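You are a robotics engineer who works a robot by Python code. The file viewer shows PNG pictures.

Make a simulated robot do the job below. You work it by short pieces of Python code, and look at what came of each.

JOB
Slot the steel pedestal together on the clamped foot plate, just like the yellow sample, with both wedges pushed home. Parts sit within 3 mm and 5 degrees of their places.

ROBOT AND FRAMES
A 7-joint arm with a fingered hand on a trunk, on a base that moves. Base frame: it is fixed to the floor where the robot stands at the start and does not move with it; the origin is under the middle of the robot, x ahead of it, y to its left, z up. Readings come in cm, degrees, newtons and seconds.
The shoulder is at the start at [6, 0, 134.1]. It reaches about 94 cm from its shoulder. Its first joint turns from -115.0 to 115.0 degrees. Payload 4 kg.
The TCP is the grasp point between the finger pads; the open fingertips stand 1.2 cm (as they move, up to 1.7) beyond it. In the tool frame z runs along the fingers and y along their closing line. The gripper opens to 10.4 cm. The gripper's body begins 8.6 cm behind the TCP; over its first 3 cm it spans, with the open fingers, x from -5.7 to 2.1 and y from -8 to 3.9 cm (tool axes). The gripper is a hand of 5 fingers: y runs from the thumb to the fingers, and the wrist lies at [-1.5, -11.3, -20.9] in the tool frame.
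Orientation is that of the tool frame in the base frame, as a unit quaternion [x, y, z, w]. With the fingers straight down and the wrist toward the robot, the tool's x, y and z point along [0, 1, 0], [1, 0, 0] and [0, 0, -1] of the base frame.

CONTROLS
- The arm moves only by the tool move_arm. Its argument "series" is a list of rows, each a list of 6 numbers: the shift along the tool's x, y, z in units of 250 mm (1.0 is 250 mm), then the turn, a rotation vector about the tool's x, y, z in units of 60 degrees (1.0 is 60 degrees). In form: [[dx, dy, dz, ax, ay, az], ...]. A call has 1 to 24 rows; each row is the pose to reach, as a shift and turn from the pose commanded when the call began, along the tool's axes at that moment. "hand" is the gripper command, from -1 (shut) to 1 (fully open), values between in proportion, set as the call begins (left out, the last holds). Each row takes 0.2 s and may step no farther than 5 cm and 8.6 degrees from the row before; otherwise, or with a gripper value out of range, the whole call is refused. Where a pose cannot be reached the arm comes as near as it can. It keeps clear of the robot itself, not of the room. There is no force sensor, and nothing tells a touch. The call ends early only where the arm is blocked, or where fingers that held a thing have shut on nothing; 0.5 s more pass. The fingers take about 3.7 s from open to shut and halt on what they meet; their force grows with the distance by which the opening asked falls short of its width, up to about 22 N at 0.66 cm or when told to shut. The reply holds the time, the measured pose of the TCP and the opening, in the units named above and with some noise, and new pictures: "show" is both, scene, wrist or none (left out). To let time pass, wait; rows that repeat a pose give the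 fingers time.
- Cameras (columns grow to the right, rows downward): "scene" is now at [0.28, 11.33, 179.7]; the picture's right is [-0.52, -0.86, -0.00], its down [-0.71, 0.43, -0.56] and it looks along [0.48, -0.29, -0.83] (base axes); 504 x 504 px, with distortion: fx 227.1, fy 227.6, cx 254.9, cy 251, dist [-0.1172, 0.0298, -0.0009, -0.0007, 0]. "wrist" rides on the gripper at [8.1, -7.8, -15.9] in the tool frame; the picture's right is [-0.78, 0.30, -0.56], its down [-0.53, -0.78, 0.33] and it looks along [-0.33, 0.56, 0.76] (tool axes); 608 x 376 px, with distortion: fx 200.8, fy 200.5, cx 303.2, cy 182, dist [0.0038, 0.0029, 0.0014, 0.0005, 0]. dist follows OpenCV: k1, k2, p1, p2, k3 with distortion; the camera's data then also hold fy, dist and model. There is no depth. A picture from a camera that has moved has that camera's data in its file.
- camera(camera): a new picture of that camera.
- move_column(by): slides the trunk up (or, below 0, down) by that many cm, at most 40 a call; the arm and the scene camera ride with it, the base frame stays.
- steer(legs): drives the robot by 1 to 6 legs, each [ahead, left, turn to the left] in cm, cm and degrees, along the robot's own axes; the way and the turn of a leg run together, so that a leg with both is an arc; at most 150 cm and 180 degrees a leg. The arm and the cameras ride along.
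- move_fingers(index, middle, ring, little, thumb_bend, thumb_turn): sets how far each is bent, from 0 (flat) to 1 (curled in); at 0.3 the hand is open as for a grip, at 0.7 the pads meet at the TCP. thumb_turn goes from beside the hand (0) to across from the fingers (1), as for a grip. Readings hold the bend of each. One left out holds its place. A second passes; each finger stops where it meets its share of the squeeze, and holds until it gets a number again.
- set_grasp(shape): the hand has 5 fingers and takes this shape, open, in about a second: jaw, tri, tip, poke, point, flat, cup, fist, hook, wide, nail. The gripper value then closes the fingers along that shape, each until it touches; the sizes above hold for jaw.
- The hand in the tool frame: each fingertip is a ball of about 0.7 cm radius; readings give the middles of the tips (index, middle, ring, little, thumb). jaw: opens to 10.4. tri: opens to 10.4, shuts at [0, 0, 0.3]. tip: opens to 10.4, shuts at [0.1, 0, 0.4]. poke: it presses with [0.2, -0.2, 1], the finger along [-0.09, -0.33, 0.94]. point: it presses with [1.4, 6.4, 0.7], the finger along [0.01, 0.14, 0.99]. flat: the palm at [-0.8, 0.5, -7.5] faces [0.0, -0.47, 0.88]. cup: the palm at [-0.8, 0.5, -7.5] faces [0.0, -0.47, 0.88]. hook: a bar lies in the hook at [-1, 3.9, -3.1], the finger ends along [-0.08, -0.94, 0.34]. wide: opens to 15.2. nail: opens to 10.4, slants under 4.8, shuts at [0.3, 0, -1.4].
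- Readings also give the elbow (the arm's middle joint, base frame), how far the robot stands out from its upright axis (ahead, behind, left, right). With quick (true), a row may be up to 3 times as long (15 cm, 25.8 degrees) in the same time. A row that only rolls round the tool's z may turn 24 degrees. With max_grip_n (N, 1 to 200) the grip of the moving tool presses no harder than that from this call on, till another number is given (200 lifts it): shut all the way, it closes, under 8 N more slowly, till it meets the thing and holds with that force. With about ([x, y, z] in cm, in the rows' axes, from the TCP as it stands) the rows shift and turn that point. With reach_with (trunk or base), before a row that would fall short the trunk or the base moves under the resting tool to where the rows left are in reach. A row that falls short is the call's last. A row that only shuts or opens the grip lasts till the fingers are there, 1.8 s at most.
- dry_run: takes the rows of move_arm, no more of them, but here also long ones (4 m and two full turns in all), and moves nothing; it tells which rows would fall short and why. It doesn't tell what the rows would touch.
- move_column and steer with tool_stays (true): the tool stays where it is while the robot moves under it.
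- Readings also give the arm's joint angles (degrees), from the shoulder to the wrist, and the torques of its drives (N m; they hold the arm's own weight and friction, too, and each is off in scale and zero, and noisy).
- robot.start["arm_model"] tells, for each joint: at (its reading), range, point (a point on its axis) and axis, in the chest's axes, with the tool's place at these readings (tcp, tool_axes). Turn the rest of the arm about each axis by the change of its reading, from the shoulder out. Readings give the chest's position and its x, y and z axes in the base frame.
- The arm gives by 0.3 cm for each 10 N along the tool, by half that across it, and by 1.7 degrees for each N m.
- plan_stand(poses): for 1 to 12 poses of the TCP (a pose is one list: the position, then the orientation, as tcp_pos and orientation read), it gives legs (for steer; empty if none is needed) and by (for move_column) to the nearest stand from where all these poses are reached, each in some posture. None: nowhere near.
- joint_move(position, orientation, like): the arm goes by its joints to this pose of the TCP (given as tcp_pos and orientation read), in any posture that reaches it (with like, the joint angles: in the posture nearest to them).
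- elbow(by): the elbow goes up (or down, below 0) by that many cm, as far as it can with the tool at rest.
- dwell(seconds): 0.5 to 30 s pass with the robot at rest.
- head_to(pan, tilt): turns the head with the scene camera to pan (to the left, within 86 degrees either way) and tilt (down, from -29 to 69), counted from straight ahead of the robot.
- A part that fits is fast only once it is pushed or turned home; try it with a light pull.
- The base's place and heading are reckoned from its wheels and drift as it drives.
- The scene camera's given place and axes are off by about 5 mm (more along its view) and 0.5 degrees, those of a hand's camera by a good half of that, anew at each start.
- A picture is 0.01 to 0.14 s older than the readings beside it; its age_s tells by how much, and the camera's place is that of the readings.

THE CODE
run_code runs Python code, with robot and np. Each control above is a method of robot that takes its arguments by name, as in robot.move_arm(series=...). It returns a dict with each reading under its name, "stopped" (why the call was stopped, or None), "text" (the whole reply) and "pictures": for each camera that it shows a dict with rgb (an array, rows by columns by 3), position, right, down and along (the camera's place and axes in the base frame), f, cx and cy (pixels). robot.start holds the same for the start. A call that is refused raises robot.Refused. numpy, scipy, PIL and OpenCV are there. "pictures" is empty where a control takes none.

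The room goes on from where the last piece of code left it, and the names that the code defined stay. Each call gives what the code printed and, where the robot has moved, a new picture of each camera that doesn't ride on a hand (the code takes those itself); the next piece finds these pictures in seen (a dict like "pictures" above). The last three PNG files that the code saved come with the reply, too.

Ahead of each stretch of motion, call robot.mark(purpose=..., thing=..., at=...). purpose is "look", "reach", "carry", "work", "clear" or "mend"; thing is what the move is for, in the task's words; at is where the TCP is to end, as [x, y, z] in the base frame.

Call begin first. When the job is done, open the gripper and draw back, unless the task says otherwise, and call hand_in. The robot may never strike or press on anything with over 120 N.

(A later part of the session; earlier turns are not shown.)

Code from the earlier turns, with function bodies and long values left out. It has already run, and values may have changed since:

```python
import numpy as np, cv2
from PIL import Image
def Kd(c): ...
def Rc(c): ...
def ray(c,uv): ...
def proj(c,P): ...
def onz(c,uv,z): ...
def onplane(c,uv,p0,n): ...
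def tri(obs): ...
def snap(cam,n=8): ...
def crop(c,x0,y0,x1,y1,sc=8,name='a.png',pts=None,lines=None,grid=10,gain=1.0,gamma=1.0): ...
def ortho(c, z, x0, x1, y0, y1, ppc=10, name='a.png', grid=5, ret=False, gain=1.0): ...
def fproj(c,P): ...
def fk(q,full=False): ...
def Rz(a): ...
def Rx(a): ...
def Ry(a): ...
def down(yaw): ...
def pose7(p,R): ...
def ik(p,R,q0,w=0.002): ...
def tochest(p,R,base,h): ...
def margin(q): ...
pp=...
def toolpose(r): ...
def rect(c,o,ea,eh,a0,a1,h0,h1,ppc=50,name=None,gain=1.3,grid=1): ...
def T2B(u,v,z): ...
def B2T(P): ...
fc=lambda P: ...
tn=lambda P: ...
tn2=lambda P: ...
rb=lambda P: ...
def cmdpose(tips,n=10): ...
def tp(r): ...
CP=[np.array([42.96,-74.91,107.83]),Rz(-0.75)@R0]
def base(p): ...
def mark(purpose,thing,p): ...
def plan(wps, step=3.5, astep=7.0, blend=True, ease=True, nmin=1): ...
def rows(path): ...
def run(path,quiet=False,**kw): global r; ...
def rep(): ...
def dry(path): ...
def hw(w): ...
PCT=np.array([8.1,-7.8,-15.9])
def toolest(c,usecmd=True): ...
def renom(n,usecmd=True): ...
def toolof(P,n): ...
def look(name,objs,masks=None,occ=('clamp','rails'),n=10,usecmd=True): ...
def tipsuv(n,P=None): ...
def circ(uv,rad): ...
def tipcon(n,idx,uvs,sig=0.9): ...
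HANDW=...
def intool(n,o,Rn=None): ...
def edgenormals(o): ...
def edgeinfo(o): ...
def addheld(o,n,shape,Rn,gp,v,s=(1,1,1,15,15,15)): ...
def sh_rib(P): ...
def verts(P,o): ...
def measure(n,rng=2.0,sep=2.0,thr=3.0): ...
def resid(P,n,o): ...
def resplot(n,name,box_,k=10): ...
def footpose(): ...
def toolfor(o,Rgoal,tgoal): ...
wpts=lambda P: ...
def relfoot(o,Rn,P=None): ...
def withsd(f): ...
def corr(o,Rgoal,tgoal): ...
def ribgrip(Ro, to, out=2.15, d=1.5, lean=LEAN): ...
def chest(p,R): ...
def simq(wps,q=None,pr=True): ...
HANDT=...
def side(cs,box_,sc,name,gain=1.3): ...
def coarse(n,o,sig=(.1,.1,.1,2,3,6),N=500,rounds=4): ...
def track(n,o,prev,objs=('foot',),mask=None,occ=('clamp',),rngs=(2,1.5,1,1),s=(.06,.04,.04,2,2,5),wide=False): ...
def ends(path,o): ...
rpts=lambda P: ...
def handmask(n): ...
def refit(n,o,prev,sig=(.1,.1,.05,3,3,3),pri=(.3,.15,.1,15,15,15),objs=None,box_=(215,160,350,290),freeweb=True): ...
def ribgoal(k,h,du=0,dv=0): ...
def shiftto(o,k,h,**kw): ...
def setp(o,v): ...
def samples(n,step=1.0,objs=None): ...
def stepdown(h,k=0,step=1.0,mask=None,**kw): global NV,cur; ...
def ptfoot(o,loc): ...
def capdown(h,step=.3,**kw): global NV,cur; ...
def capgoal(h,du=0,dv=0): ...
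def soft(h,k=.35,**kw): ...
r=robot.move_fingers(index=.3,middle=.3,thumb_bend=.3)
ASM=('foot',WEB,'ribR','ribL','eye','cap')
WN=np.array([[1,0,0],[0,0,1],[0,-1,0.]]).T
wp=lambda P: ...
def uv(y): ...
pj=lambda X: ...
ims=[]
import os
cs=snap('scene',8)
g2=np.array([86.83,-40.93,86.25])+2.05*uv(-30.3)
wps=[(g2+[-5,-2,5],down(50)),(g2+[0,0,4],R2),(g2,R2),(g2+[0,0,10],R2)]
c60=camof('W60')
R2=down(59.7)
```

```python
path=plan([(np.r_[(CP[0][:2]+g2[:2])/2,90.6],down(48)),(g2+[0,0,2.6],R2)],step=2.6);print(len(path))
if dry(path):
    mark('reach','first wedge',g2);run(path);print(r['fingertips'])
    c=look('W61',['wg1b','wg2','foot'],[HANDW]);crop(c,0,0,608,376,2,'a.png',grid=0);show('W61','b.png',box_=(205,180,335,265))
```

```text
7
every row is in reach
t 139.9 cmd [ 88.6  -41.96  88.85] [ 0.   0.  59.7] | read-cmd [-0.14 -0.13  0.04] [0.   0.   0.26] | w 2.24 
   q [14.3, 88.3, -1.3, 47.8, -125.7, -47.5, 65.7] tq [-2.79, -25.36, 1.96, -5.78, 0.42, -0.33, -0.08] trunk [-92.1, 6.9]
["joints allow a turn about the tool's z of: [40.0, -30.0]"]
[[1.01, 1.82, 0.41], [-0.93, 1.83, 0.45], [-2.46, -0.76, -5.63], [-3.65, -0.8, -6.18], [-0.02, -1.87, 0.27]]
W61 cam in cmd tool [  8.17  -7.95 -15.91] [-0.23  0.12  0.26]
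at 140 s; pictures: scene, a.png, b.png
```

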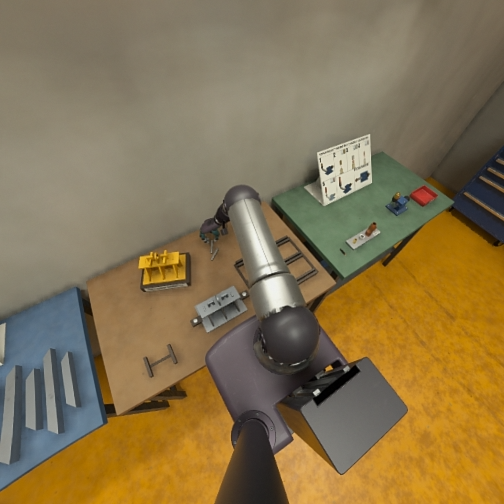

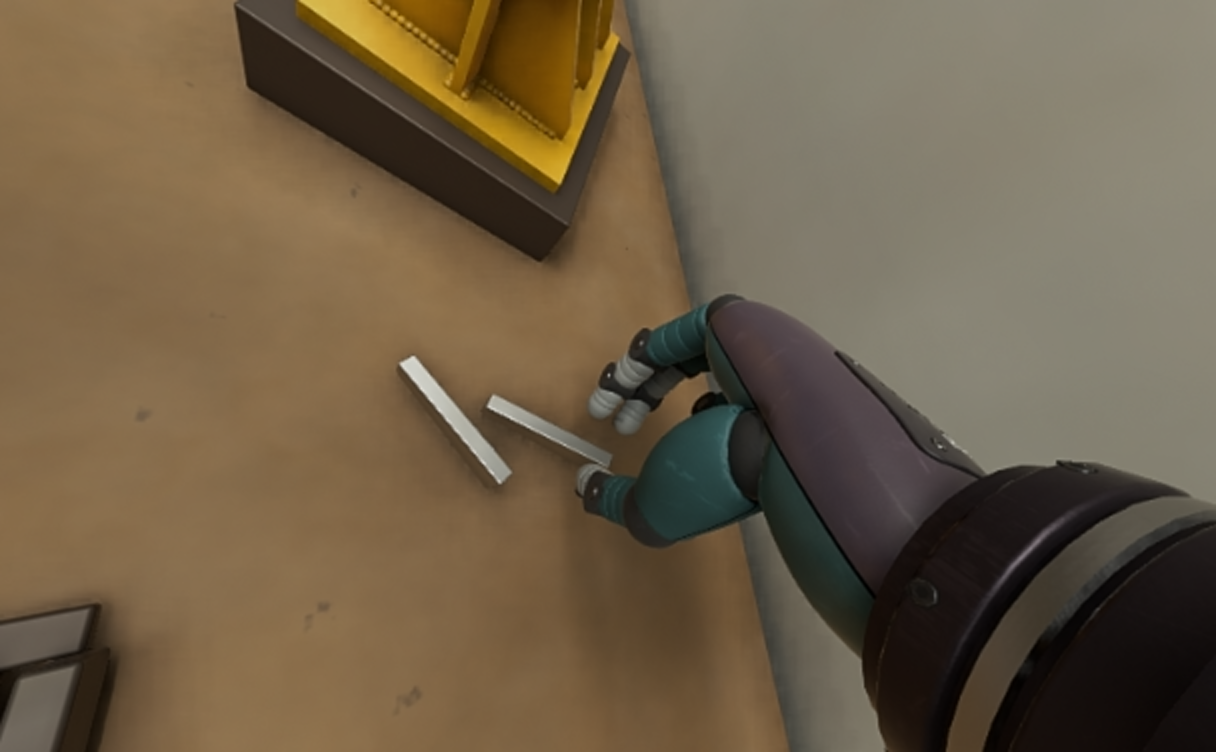

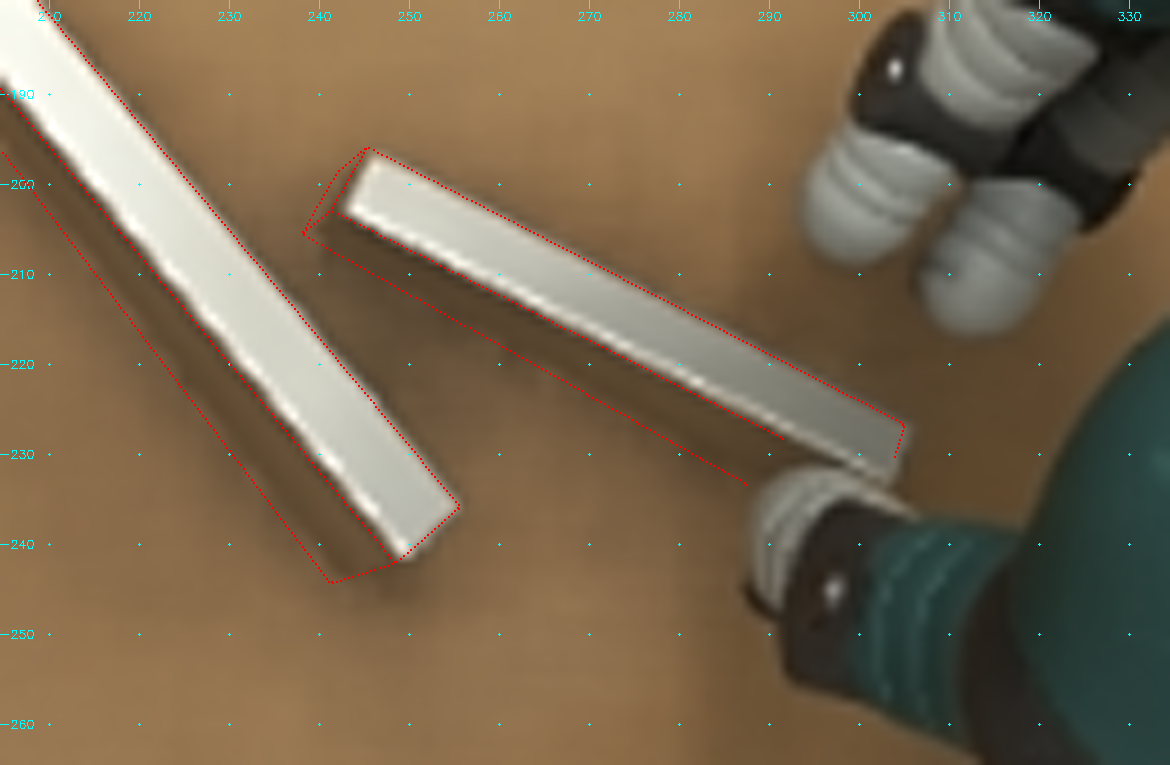

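```python
VIEW['W61']['objs']=['wg1b','wg2']
fit(['W61'],['W61']);fit(['W60','W61','W19','W3','W2'],['W60','W61','wg1b','wg2','wg1','gL','g0','g1','gT','bevw']);pp('W61','wg1b','wg2');print({k:round(PR[k],3) for k in('gL','g0','g1','gT','bevw')})
t_,R_=intool('W61','wg2');print(t_,R_.round(3));print(toolof(PR,'W61')[0]-CP[0]);show('W61','b.png',box_=(190,170,320,255))
```

```text
W61 {'wg1b': (235, 0.26), 'wg2': (167, 0.25)}
W60 {'wg1b': (142, 0.1), 'wg2': (85, 0.15), 'foot': (539, 0.08)}
W61 {'wg1b': (235, 0.11), 'wg2': (161, 0.08)}
W19 {'ribF0': (183, 0.14), 'wg1': (225, 0.14), 'wg2': (154, 0.21)}
W3 {'foot': (397, 0.05), 'web0': (340, 0.12), 'ribN0': (461, 0.21), 'ribF0': (136, 0.13), 'eye0': (110, 0.1), 'wg1': (177, 0.19), 'wg2': (128, 0.11)}
W2 {'foot': (389, 0.06), 'web0': (226, 0.08), 'ribN0': (296, 0.12), 'ribF0': (93, 0.14), 'eye0': (160, 0.18), 'wg1': (146, 0.13), 'wg2': (108, 0.16)}
W61 [-0.058, -0.011, 0.028, 0.028, -0.0, -0.014] sd [0.047, 0.041, 0.06, 0.092, 0.092, 0.083]
wg1b [82.151, -40.216, 84.871, 0.0, 0.0, -54.752] sd [0.035, 0.023, 0.019, 0.02, 0.02, 0.13]
wg2 [86.865, -40.928, 84.869, 0.001, 0.001, -30.04] sd [0.028, 0.014, 0.017, 0.02, 0.02, 0.152]

{'gL': np.float64(6.946), 'g0': np.float64(1.035), 'g1': np.float64(1.972), 'gT': np.float64(0.766), 'bevw': np.float64(0.009)}
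[1.92 0.16 4.03] [[-1.  0. -0.]
 [ 0.  0. -1.]
 [-0. -1. -0.]]
[-0.15 -0.06  0.05]
at 140 s; pictures: b.png
```

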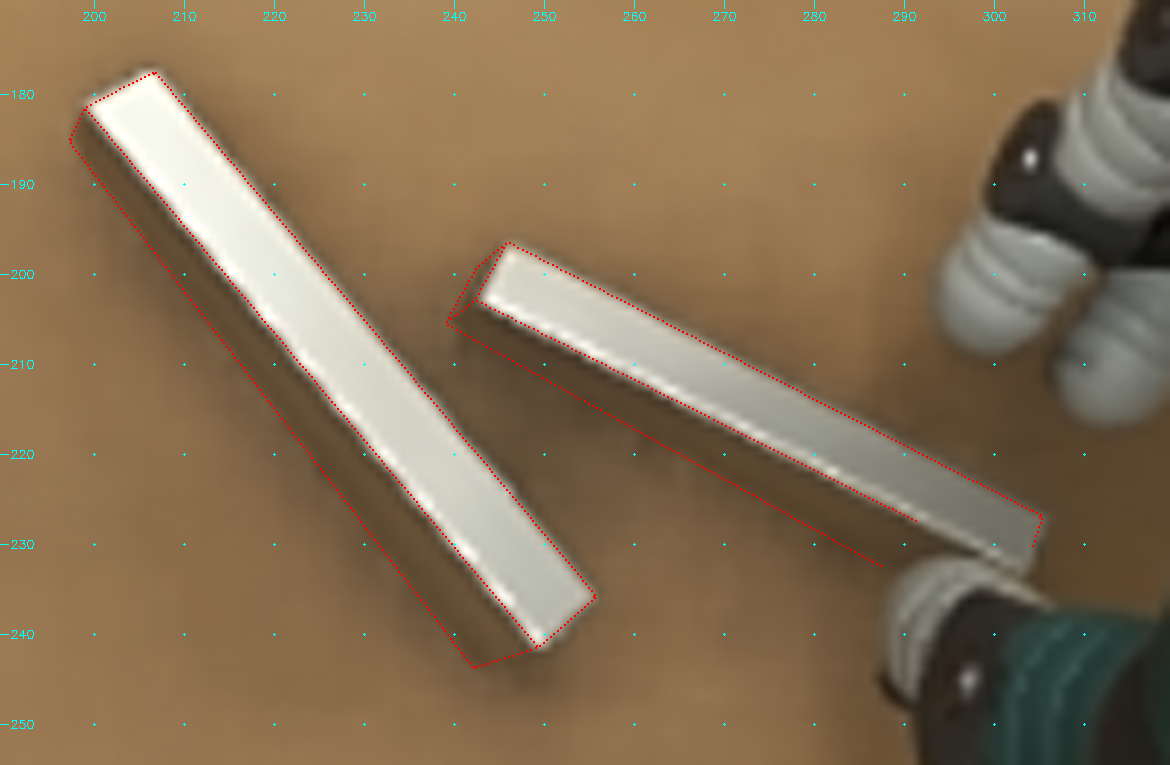

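```python
p=CP[0]+CP[1]@np.array([0,.18,2.62])
run(plan([(p,R2)],step=1.2));print(r['fingertips'])
run([(p,R2)],hand=-1,max_grip_n=12);print(r['fingertips'],r['bend'])
c=look('W62',['wg1b'],[HANDT])
RWT=np.array([[-1,0,0],[0,0,-1],[0,-1,0.]])
addheld('w62','W62',sh_wedge,RWT,(1.92,1.05,0),[0,0,.35,0,0,0],(.3,.3,.3,6,3,6));OBJ['w62']['bev']='bevw'
show('W62','b.png',box_=(200,160,340,260))
```

```text
t 141.4 cmd [ 88.69 -41.81  86.23] [ 0.   0.  59.7] | read-cmd [0.1  0.11 0.14] [ 0.07 -0.15  0.15] | w 2.24 
   q [13.9, 92.7, -1.6, 43.2, -125.0, -47.4, 65.9] tq [-1.92, -25.08, 1.04, -5.76, 0.28, -0.5, -0.22] trunk [-92.1, 6.9]
["joints allow a turn about the tool's z of: [40.0, -20.0]"]
[[1.01, 1.82, 0.41], [-0.93, 1.83, 0.45], [-2.46, -0.76, -5.63], [-3.65, -0.8, -6.18], [-0.02, -1.87, 0.27]]
t 143.3 cmd [ 88.69 -41.81  86.23] [ 0.   0.  59.7] | read-cmd [0.09 0.09 0.14] [ 0.07 -0.15  0.15] | w 0.3 
   q [13.9, 92.8, -1.6, 43.2, -125.0, -47.4, 65.9] tq [-2.73, -26.01, 1.3, -5.44, 0.21, -0.53, 0.02] trunk [-92.1, 6.9]
["joints allow a turn about the tool's z of: [40.0, -20.0]"]
[[0.85, 0.62, 0.46], [-0.82, 0.72, 0.33], [-2.4, -0.79, -6.29], [-3.52, -0.83, -6.82], [0.08, -1.19, 0.3]] [0.7, 0.7, 1.0, 1.0, 0.67, 1.0]
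W62 cam in cmd tool [  8.2   -7.7  -15.89] [-0.25 -0.09  0.12]
at 143 s; pictures: scene, b.png
```

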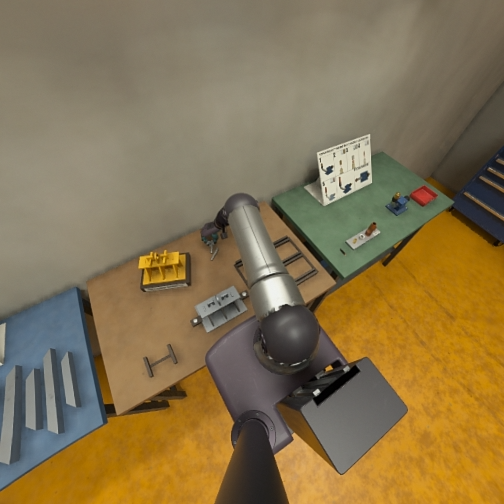

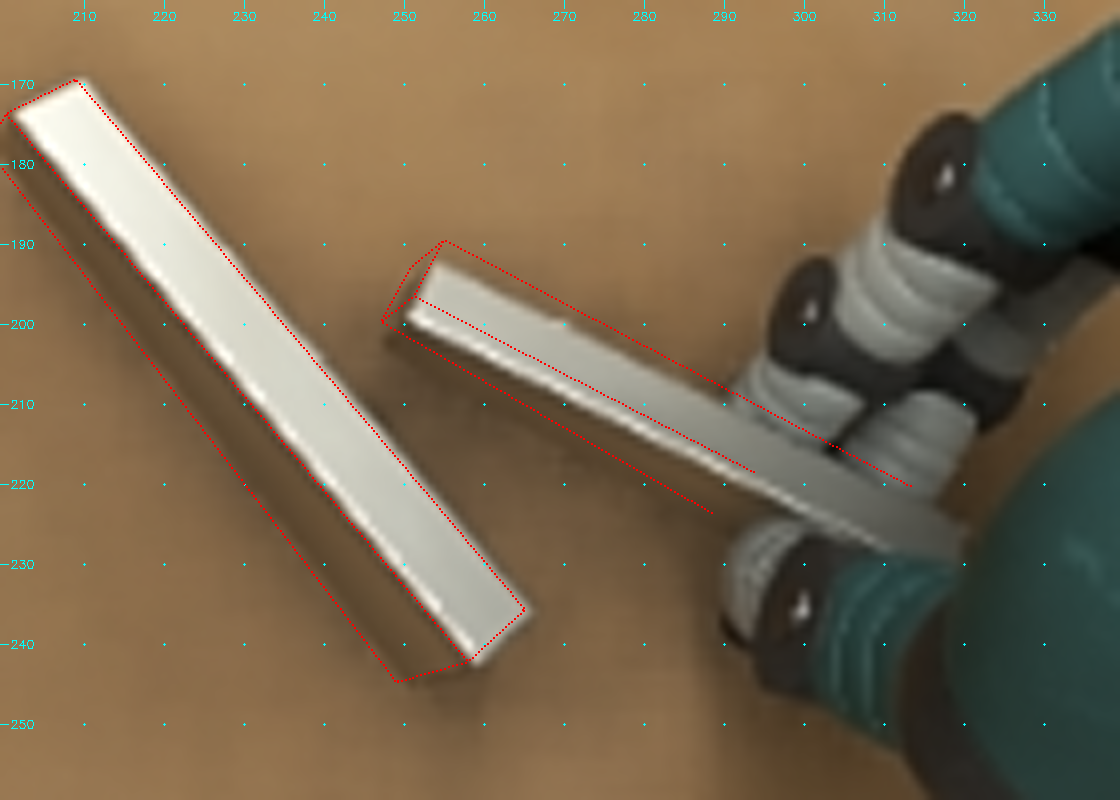

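```python
print(HANDT)
HANDG=[[(289,213),(290,204),(294,196),(300,189),(309,178),(318,170),(335,158),(352,148),(372,145),(405,158),(450,200),(500,235),(608,230),(608,376),(425,376),(385,290),(378,262),(325,268),(305,252),(288,244),(286,232),(292,224),(300,222),(308,226),(318,226),(321,219),(312,217)]]
c=look('W62',['wg1b'],[HANDG])
addheld('w62','W62',sh_wedge,RWT,(1.92,1.05,0),[0,-.25,.4,0,0,0],(.3,.1,.3,6,3,6));OBJ['w62']['bev']='bevw'
fit(['W62'],['W62','w62']);pp('W62','w62');print(OBJ['w62']['pose'](PR)[1]);show('W62','b.png',box_=(200,160,340,260))
Rf,tf=footpose();print(tf,lg(Rf));
for o,Rn in(('cap',np.eye(3)),): print(relfoot(o,Rn))
print(OBJ['web25']['pose'](PR),WN)
```

```text
[(299, 205), (293, 197), (304, 180), (318, 168), (360, 143), (385, 150), (445, 195), (490, 230), (608, 230), (608, 376), (425, 376), (385, 290), (378, 257), (330, 264), (310, 254), (292, 245), (286, 232), (291, 219), (314, 221), (315, 208)]
W62 cam in cmd tool [  8.2   -7.7  -15.89] [-0.25 -0.09  0.12]
W62 {'wg1b': (271, 0.1), 'w62': (140, 0.08)}
W62 [-0.072, 0.012, -0.019, 0.013, -0.016, 0.016] sd [0.03, 0.03, 0.036, 0.09, 0.093, 0.065]
w62 [-0.013, -0.208, 0.307, 1.486, -0.94, -0.493] sd [0.279, 0.07, 0.158, 1.161, 2.409, 1.108]

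[ 86.89 -40.97  84.87]
[ 56.6  -30.32  85.65] [ 0.   -0.   -0.49]
[ -0.02  -0.07   6.92   0.09  -0.18 -90.21]
(array([[-0.01, -0.  , -1.  ],
       [-1.  ,  0.  ,  0.01],
       [ 0.  ,  1.  , -0.  ]]), array([ 56.57, -30.38,  85.66])) [[ 1.  0.  0.]
 [ 0.  0. -1.]
 [ 0.  1.  0.]]
at 143 s; pictures: b.png
```

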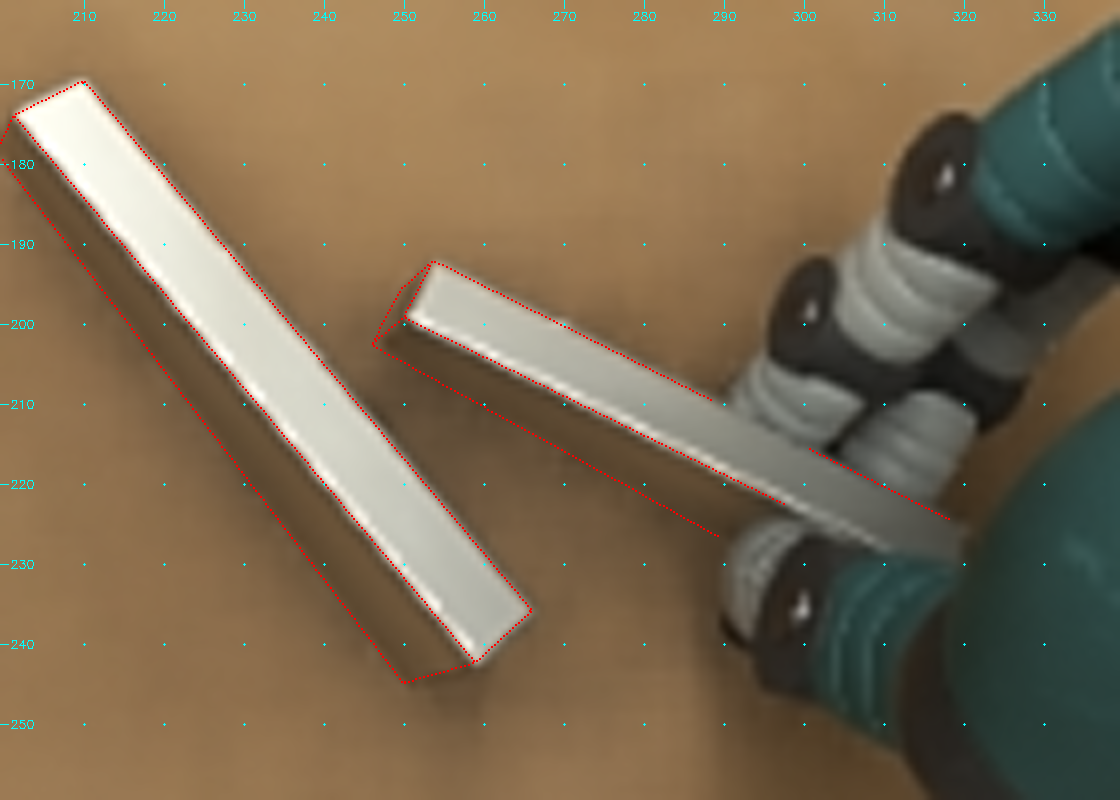

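```python
pt,Rt=toolof(PR,'W62');print(pt,lg(Rt@R2.T))
addheld('w62','W62',sh_wedge,RWT,(1.92,1.05,0),[0,-.22,pt[2]-84.87-1.05,0,0,0],(.3,.1,.03,6,.3,6));OBJ['w62']['bev']='bevw'
fit(['W62'],['W62','w62']);pp('w62')
WI=Rz(180)@WN
def wgoal(sv,utall,h):
    # wedge pose with the tall end at u=utall (web frame), bottom at h over the foot plate
    Rf,tf=footpose();return Rf@WI,tf+Rf@np.array([-.04+utall+PR['gL']/2,sv-.05,h])
pA,RA=toolfor('w62',*wgoal(-3,-8.3,8.2));print(pA,lg(RA@down(-90).T))
wps=[(CP[0]+[0,0,4],R2),((81,-42,96),down(45)),((72,-41,101),down(18)),((65,-40,102),down(-8)),((58,-38.5,102),down(-36)),((51,-36,101),down(-62)),(pA+[-1,-.3,2.5],down(-84)),(pA,down(-90.3))]
dry(wps);simq(wps)
```

```text
[ 88.65 -41.7   86.27] [ 0.08 -0.12  0.13]
W62 {'wg1b': (271, 0.1), 'w62': (138, 0.08)}
w62 [-0.06, -0.187, 0.345, 1.588, -0.008, -0.937] sd [0.063, 0.021, 0.029, 0.996, 0.298, 0.25]

[ 49.84 -33.49  95.25] [-1.59 -0.   -1.43]
every row is in reach
[ 88.69 -41.81  90.23] [  14.   86.   -2.   49. -125.  -48.   66.] 0.00
(81, -42, 96) [  21.   67.    6.   84. -112.  -29.   54.] 0.01
Traceback (most recent call last):
  File "code98", line 10, in <module>
    dry(wps);simq(wps)
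             ~~~~^^^^^
  File "code35", line 19, in simq
    n=int(max(np.linalg.norm(p-p0)/4,np.linalg.norm(lg(R@Ra.T))/8))+1
                             ~^~~
TypeError: unsupported operand type(s) for -: 'tuple' and 'tuple'
at 143 s; pictures: scene
```

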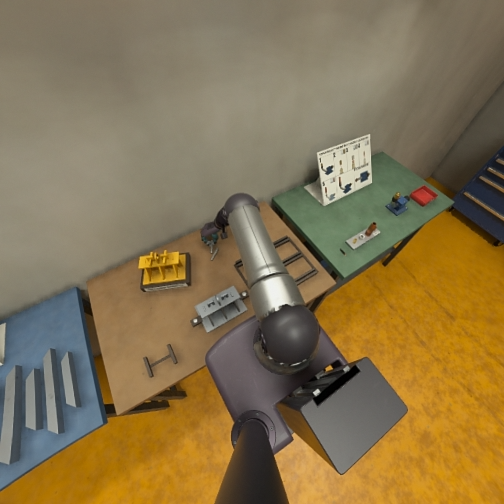

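```python
wps=[(np.array(p,float),R) for p,R in wps]
simq(wps)
path=plan(wps,step=3.2,astep=7.6);print(len(path));q=simq(path)
```

```text
[ 88.69 -41.81  90.23] [  14.   86.   -2.   49. -125.  -48.   66.] 0.00
[ 81. -42.  96.] [  21.   67.    6.   84. -112.  -29.   54.] 0.01
[ 72. -41. 101.] [ 15.  51.   0. 115. -48. -26.  18.] 0.02
[ 65. -40. 102.] [ -4.  48. -11. 131.  -7. -36.  14.] 0.01
[ 58.  -38.5 102. ] [-22.  48. -12. 140.  34. -37.  20.] 0.01
[ 51. -36. 101.] [-35.  51.  -5. 141.  76. -34.  21.] 0.01
[ 48.84 -33.79  97.75] [-32.  57.   4. 133. 105. -37.  17.] 0.01
[ 49.84 -33.49  95.25] [-30.  61.   5. 127. 109. -37.  15.] 0.00
24
[ 88.69 -41.81  87.49] [  14.   91.   -2.   45. -125.  -48.   66.] 0.00
[ 88.2  -41.82  89.77] [  14.   86.   -1.   50. -125.  -47.   65.] 0.00
[ 86.34 -41.87  91.99] [  16.   80.    0.   62. -122.  -42.   62.] 0.01
[ 83.82 -41.93  93.89] [  18.   73.    3.   73. -117.  -36.   58.] 0.01
[ 81.3  -41.93  95.69] [  21.   68.    6.   83. -112.  -30.   54.] 0.01
[ 78.8  -41.76  97.22] [  25.   64.   11.   92. -102.  -22.   46.] 0.02
[ 76.3  -41.48  98.61] [ 25.  59.  11. 101. -80. -20.  31.] 0.04
[ 73.81 -41.2   99.99] [ 19.  54.   4. 109. -60. -24.  22.] 0.03
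[ 71.49 -40.92 100.96] [ 12.  51.  -2. 116. -44. -27.  17.] 0.02
[ 69.42 -40.63 101.37] [  7.  49.  -6. 121. -32. -31.  15.] 0.01
[ 67.41 -40.34 101.66] [  1.  48.  -9. 126. -20. -33.  14.] 0.01
[ 65.41 -40.04 101.9 ] [ -4.  48. -11. 130.  -9. -35.  14.] 0.01
[ 63.49 -39.68 102.  ] [ -9.  48. -12. 134.   2. -37.  15.] 0.01
[ 61.62 -39.28 102.  ] [-14.  48. -13. 136.  12. -38.  17.] 0.01
[ 59.75 -38.87 102.  ] [-19.  48. -13. 139.  23. -38.  19.] 0.01
[ 57.84 -38.39 101.92] [-23.  49. -12. 140.  34. -37.  20.] 0.01
[ 55.85 -37.73 101.69] [-28.  49. -11. 141.  46. -36.  22.] 0.01
[ 53.83 -37.01 101.4 ] [-32.  50.  -9. 141.  59. -35.  22.] 0.01
[ 51.9  -36.29 101.06] [-35.  51.  -6. 141.  71. -34.  22.] 0.01
[ 50.59 -35.55 100.32] [-36.  52.  -4. 139.  83. -34.  20.] 0.01
[ 49.83 -34.8   99.23] [-35.  54.  -1. 137.  94. -35.  18.] 0.01
[ 49.26 -34.08  97.96] [-33.  56.   2. 133. 102. -36.  16.] 0.01
[ 49.37 -33.63  96.41] [-31.  59.   4. 130. 108. -37.  16.] 0.00
[ 49.84 -33.49  95.25] [-30.  61.   4. 127. 110. -37.  15.] 0.00
at 143 s; pictures: none, as the robot has not moved
```

```python
mark('carry','first wedge',pA+[3.1,0,-.3])
p0=CP[0].copy();run([(p0+[0,0,.5],R2),(p0+[0,0,1.5],R2),(p0+[0,0,3],R2),(p0+[-.5,0,4.5],R2)]);print(r['fingertips'])
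c=track('W63','w63','w62',objs=('wg1b',),mask=HANDG,s=(.05,.04,.03,3,2,3));show('W63','b.png',box_=(200,160,340,260))
```

```text
t 144.7 cmd [ 88.19 -41.81  90.73] [ 0.   0.  59.7] | read-cmd [-0.11  0.11  0.05] [ 0.03 -0.25  0.15] | w 0.3 
   q [14.7, 84.5, 0.0, 52.5, -126.2, -46.3, 65.0] tq [-3.26, -26.24, 1.11, -4.57, 0.25, -0.53, -0.01] trunk [-92.1, 6.9]
["joints allow a turn about the tool's z of: [180.0, -40.0]"]
[[0.85, 0.62, 0.46], [-0.82, 0.72, 0.33], [-2.48, -0.35, -6.62], [-3.73, -0.52, -6.99], [0.08, -1.19, 0.3]]
W63 cam in cmd tool [  8.36  -7.87 -15.86] [-0.2  -0.13  0.1 ]
W63 {'wg1b': (219, 0.09), 'w63': (155, 0.11)}
W63 [-0.02, -0.009, 0.052, 0.005, -0.019, 0.021] sd [0.038, 0.037, 0.055, 0.09, 0.092, 0.073]
w63 [-0.072, -0.188, 0.353, 1.731, -2.445, -1.439] sd [0.049, 0.016, 0.028, 0.52, 1.568, 0.729]

tool-cmd [-0.13  0.07  0.07] [ 0.05 -0.16  0.12]
at 145 s; pictures: scene, b.png
```

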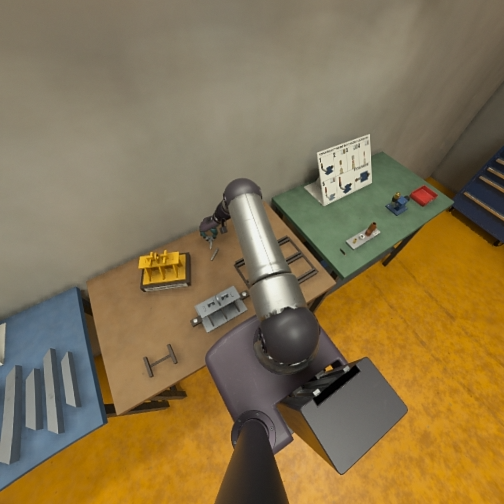

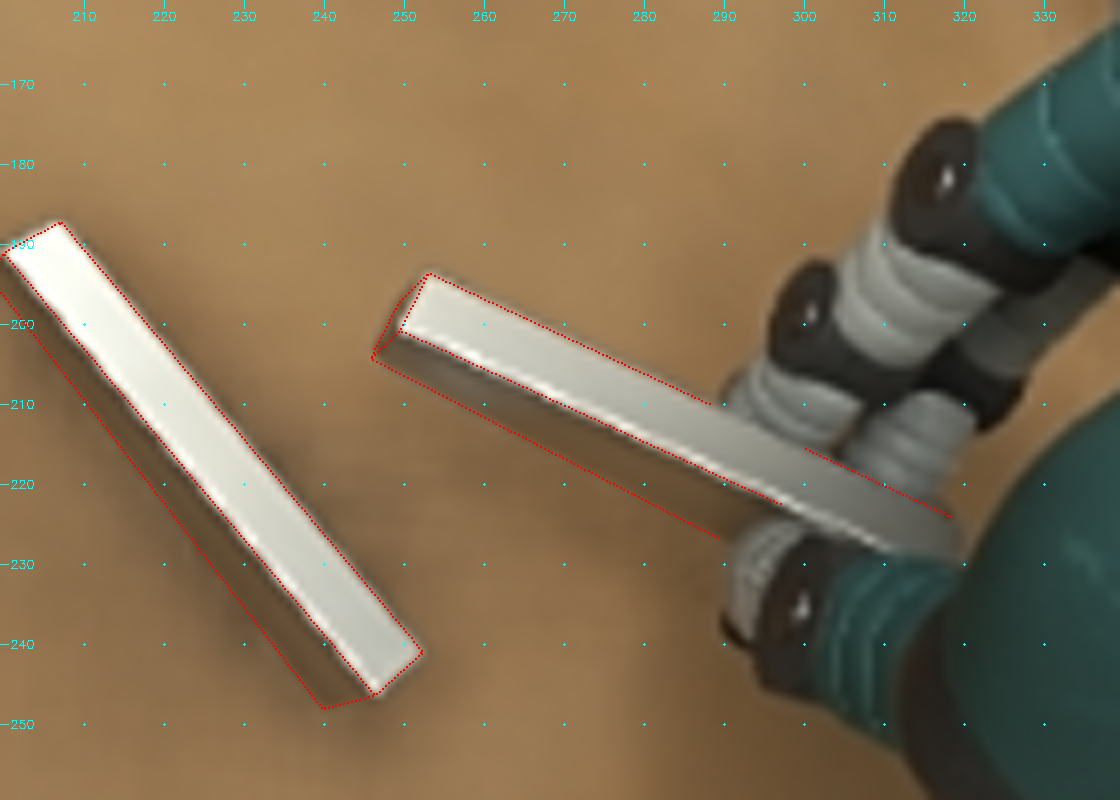

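```python
pA,RA=toolfor('w63',*wgoal(-3,-8.5,8.7));print(pA,lg(RA@down(-90).T))
wps=[((81,-42,96),down(45)),((72,-41,101),down(18)),((65,-40,102),down(-8)),((58,-38.5,102),down(-36)),((51,-36,101),down(-62)),(pA+[-1,-.3,2.3],down(-84)),(pA,RA)]
path=plan(wps,step=3.2,astep=7.2);print(len(path))
if dry(path):
    run(path);print(r['fingertips'])
    c=track('W64','w64','w63',objs=ASM,mask=HANDG,s=(.04,.03,.03,2,2,2));crop(c,0,0,608,376,2,'a.png',grid=0);show('W64','b.png',box_=(170,150,330,270))
    withsd(lambda P:relfoot('w64',WI,P))
```

```text
[ 49.63 -33.49  95.76] [-1.74 -2.44 -1.93]
24
every row is in reach
t 150.7 cmd [ 49.63 -33.49  95.76] [  0.55  -3.3  -91.9 ] | read-cmd [-0.05 -0.06 -0.02] [-0.07  0.19  0.3 ] | w 0.25 
   q [-27.9, 61.7, 8.1, 127.1, 107.8, -41.9, 20.2] tq [-2.42, -15.73, 0.45, 1.78, -0.15, -0.98, -0.01] trunk [-92.1, 6.9]
["joints allow a turn about the tool's z of: [220.0, -30.0]"]
[[0.85, 0.62, 0.46], [-0.79, 0.69, 0.45], [-2.48, -0.35, -6.62], [-3.73, -0.52, -6.99], [0.08, -1.19, 0.3]]
W64 cam in cmd tool [  8.    -7.95 -15.89] [-0.27 -0.12  0.31]
W64 {'foot': (476, 0.08), 'web25': (98, 0.3), 'ribR': (84, 0.37), 'ribL': (129, 0.19), 'eye': (238, 0.21), 'cap': (569, 0.24), 'w64': (143, 0.09)}
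W64 [0.141, -0.022, 0.007, 0.014, 0.155, -0.061] sd [0.007, 0.008, 0.006, 0.021, 0.018, 0.017]
w64 [-0.087, -0.17, 0.351, 3.408, -3.217, -0.835] sd [0.033, 0.014, 0.027, 0.41, 1.479, 0.708]

tool-cmd [0.04 0.   0.02] [-0.07  0.28  0.15]
[-5.065, -3.047, 8.691, 1.624, 1.028, -0.434] +- [0.045, 0.025, 0.055, 0.413, 1.467, 0.73]
at 151 s; pictures: scene, a.png, b.png
```

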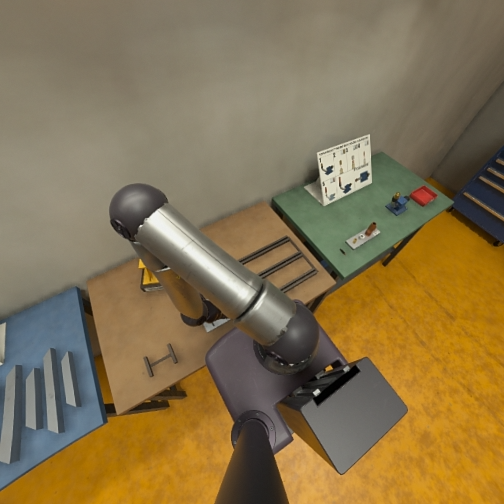

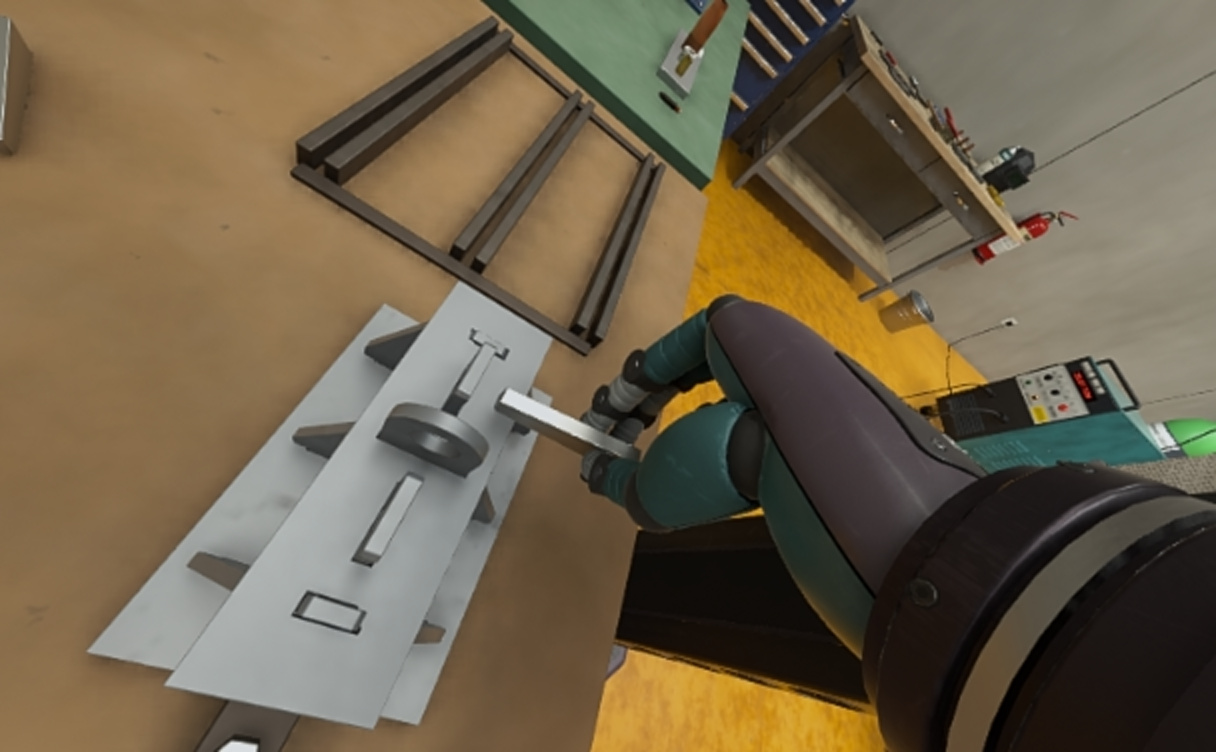

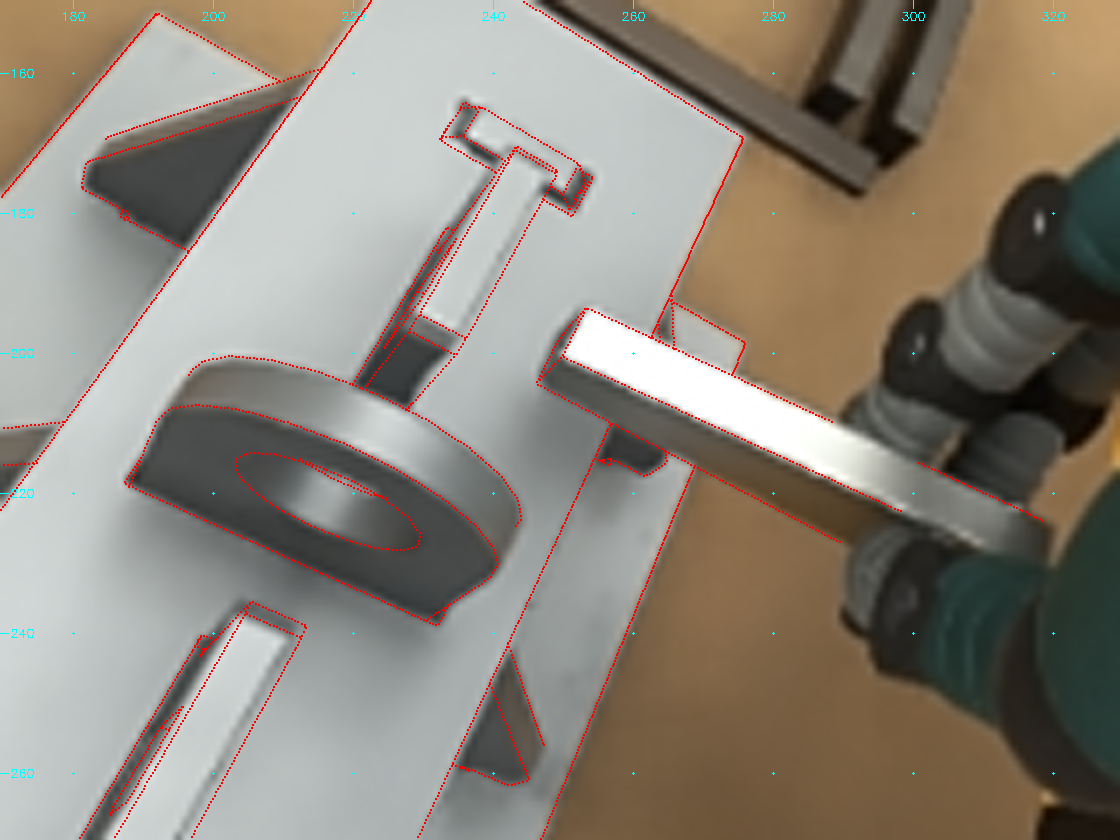

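```python
print(VIEW['W58']['objs'],EXTRA, [PRI[k] for k in('web25.x','web25.y','web25.z','cap.x','cap.z','cT')])
for o in ASM[1:]: print(o,get6(PR,o))
fit(['W58','W64'],['W58','W64','w64','web25','ribR','ribL','eye','cap','cT','h1','hw','th'],rngs=(1.5,1,1))
for o in ASM[1:]: pp(o)
print({k:round(PR[k],3) for k in('cT','h0','h1','hw','th','H','T')})
def inf(P,o,x):
    g=get6(P,'foot');R,t=OBJ[o]['pose'](P);return rv(g[3:]).T@(R@np.array(x,float)+t-g[:3])
print(OBJ['cap']['shape'](PR)[1:])
for s in(1,-1):
    withsd(lambda P:inf(P,'web25',[s*P['P']/2,P['H']+P['h1'],0]));withsd(lambda P:inf(P,'cap',[s*3,0,OBJ['cap']['shape'](P)[2]]))
withsd(lambda P:inf(P,'w64',[-P['gL']/2,0,0]));withsd(lambda P:relfoot('w64',WI,P))
show('W64','b.png',box_=(170,150,330,300));show('W58','a.png',box_=(235,190,325,255))
```

```text
['foot', 'web25', 'ribR', 'ribL', 'eye', 'cap', 'wg2'] {'s': <function <lambda> at 0x7fd9d8d9f560>, 't': <function <lambda> at 0x7fd9d8e25300>, 'tipW2': <function tipcon.<locals>.<lambda> at 0x7fd9d8dde5c0>, 'tipW1': <function tipcon.<locals>.<lambda> at 0x7fd9d8dde3e0>, 'seat': <function <lambda> at 0x7fd9d8e24040>, 'wz': <function <lambda> at 0x7fd9d8cc40e0>} [(56.59663936107008, 0.03), (-30.318428180289427, 0.03), (85.65543897738806, 0.002), (56.56663936107008, 0.1), (92.65943897738806, 0.1), (0.8, 0.02)]
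web25 [ 56.57 -30.38  85.66  -0.03  -0.15  -0.45]
ribR [ 56.54 -36.37  85.65  -0.13   0.02  -0.44]
ribL [ 56.59 -24.34  85.66   0.04   0.    -0.5 ]
eye [ 56.62 -30.3   85.66   0.12  -0.    -0.84]
cap [ 56.57 -30.39  92.57  -0.05  -0.17  -0.7 ]
W58 {'foot': (319, 0.13), 'web25': (115, 0.12), 'ribR': (2, 0.61), 'ribL': (59, 0.26), 'eye': (162, 0.11), 'cap': (192, 0.11), 'wg2': (40, 0.14)}
W64 {'foot': (485, 0.05), 'web25': (112, 0.17), 'ribR': (72, 0.15), 'ribL': (118, 0.18), 'eye': (233, 0.13), 'cap': (645, 0.12), 'w64': (141, 0.08)}
web25 [56.587, -30.343, 85.655, 0.005, -0.137, -0.477] sd [0.025, 0.012, 0.002, 0.029, 0.142, 0.075]

ribR [56.521, -36.332, 85.655, -0.09, -0.001, -0.44] sd [0.015, 0.018, 0.002, 0.229, 0.03, 0.191]

ribL [56.626, -24.348, 85.656, -0.03, -0.002, -0.625] sd [0.01, 0.008, 0.002, 0.096, 0.03, 0.064]

eye [56.584, -30.319, 85.655, -0.023, 0.0, -0.674] sd [0.011, 0.008, 0.002, 0.063, 0.029, 0.095]

cap [56.566, -30.343, 92.638, -0.164, -0.262, -0.484] sd [0.008, 0.008, 0.022, 0.085, 0.183, 0.03]

{'cT': np.float64(0.8), 'h0': np.float64(0.609), 'h1': np.float64(2.666), 'hw': np.float64(0.474), 'th': np.float64(3.913), 'H': np.float64(7.003), 'T': np.float64(0.571)}
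(0.0, np.float64(0.7998668518691423))
[-0.031, -3.023, 9.675] +- [0.012, 0.011, 0.082]
[-0.034, -3.023, 7.797] +- [0.009, 0.008, 0.012]
[-0.032, 2.971, 9.675] +- [0.01, 0.011, 0.082]
[-0.034, 2.977, 7.78] +- [0.008, 0.008, 0.012]
[-1.584, -3.079, 8.612] +- [0.05, 0.067, 0.144]
[-5.057, -3.052, 8.687, 1.551, 1.23, -0.464] +- [0.048, 0.028, 0.057, 0.419, 1.512, 0.751]
at 151 s; pictures: b.png, a.png
```

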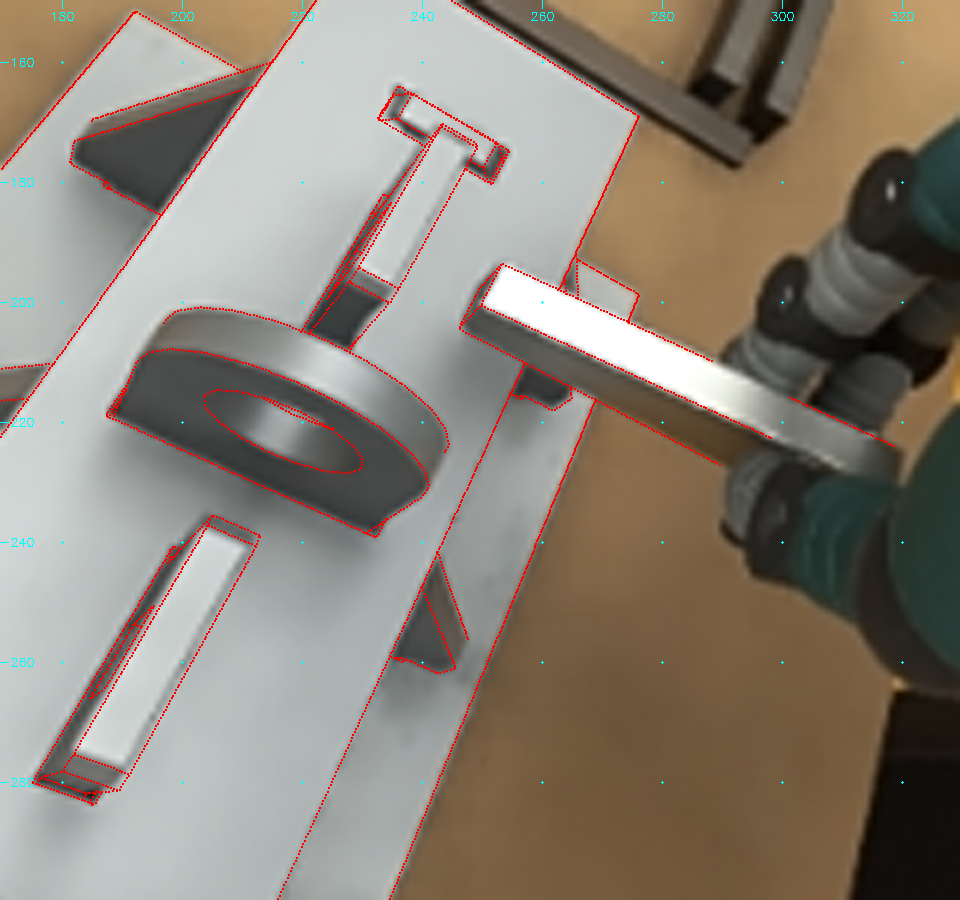

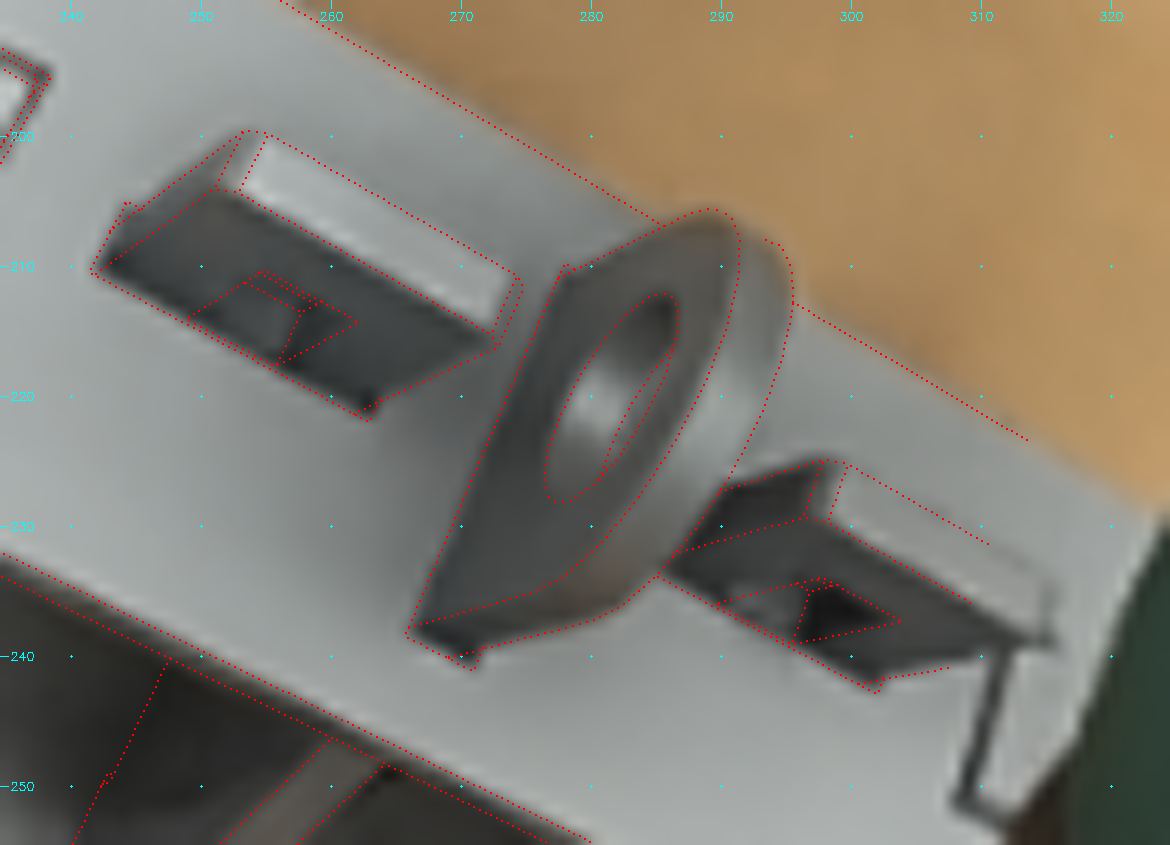

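```python
def wgoal(sv,utip,htip,pitch=0):
    Rf,tf=footpose();R=Rf@Ry(pitch)@WI
    return R,tf+Rf@np.array([-.03+utip,sv*.999-.026,htip])+R@np.array([PR['gL']/2,0,0])
def wrep(o):
    withsd(lambda P:inf(P,o,[-P['gL']/2,0,0]));withsd(lambda P:inf(P,o,[P['gL']/2,0,0]));withsd(lambda P:relfoot(o,WI,P))
p,R=corr('w64',*wgoal(-3,-.72,7.72,1.0));print(p-CP[0],lg(R@CP[1].T))
p0=CP[0].copy();d=p-p0
run([(p0+d*[.5,.5,.35],R),(p0+d*[.9,.9,.75],R),(p,R)]);print(r['fingertips'])
c=track('W65','w65','w64',objs=ASM,mask=HANDG,s=(.03,.02,.03,2,2,1));wrep('w65');show('W65','b.png',box_=(200,160,330,260))
side([VIEW['W64']['c'],c],(235,180,295,230),10,'a.png',gain=1)
```

```text
[ 0.83  0.04 -0.91] [-1.55 -0.22  0.48]
t 151.9 cmd [ 50.46 -33.44  94.85] [ -0.46  -4.7  -91.38] | read-cmd [-0.05 -0.05  0.03] [-0.06  0.11  0.26] | w 0.25 
   q [-28.4, 63.8, 7.7, 124.6, 108.1, -43.3, 19.5] tq [-2.44, -16.67, 0.5, 1.9, -0.1, -1.14, -0.09] trunk [-92.1, 6.9]
["joints allow a turn about the tool's z of: [230.0, -30.0]"]
[[0.87, 0.64, 0.38], [-0.79, 0.69, 0.45], [-2.48, -0.35, -6.62], [-3.73, -0.52, -6.99], [0.08, -1.19, 0.3]]
W65 cam in cmd tool [  8.03  -7.87 -15.87] [-0.18 -0.1   0.29]
W65 {'foot': (487, 0.06), 'web25': (126, 0.36), 'ribR': (81, 0.15), 'ribL': (83, 0.16), 'eye': (242, 0.14), 'cap': (625, 0.11), 'w65': (123, 0.07)}
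W65 [0.076, -0.036, 0.01, 0.047, 0.128, 0.048] sd [0.006, 0.006, 0.004, 0.018, 0.016, 0.014]
w65 [-0.077, -0.168, 0.357, 3.379, -4.167, -0.394] sd [0.03, 0.012, 0.026, 0.479, 1.323, 0.637]

tool-cmd [ 0.01 -0.04  0.03] [-0.01  0.23  0.22]
[-0.798, -3.095, 7.652] +- [0.04, 0.064, 0.124]
[-7.741, -3.052, 7.856] +- [0.037, 0.026, 0.045]
[-4.27, -3.074, 7.754, 0.126, 1.682, -0.353] +- [0.039, 0.027, 0.049, 0.477, 1.305, 0.674]
at 152 s; pictures: scene, b.png, a.png
```

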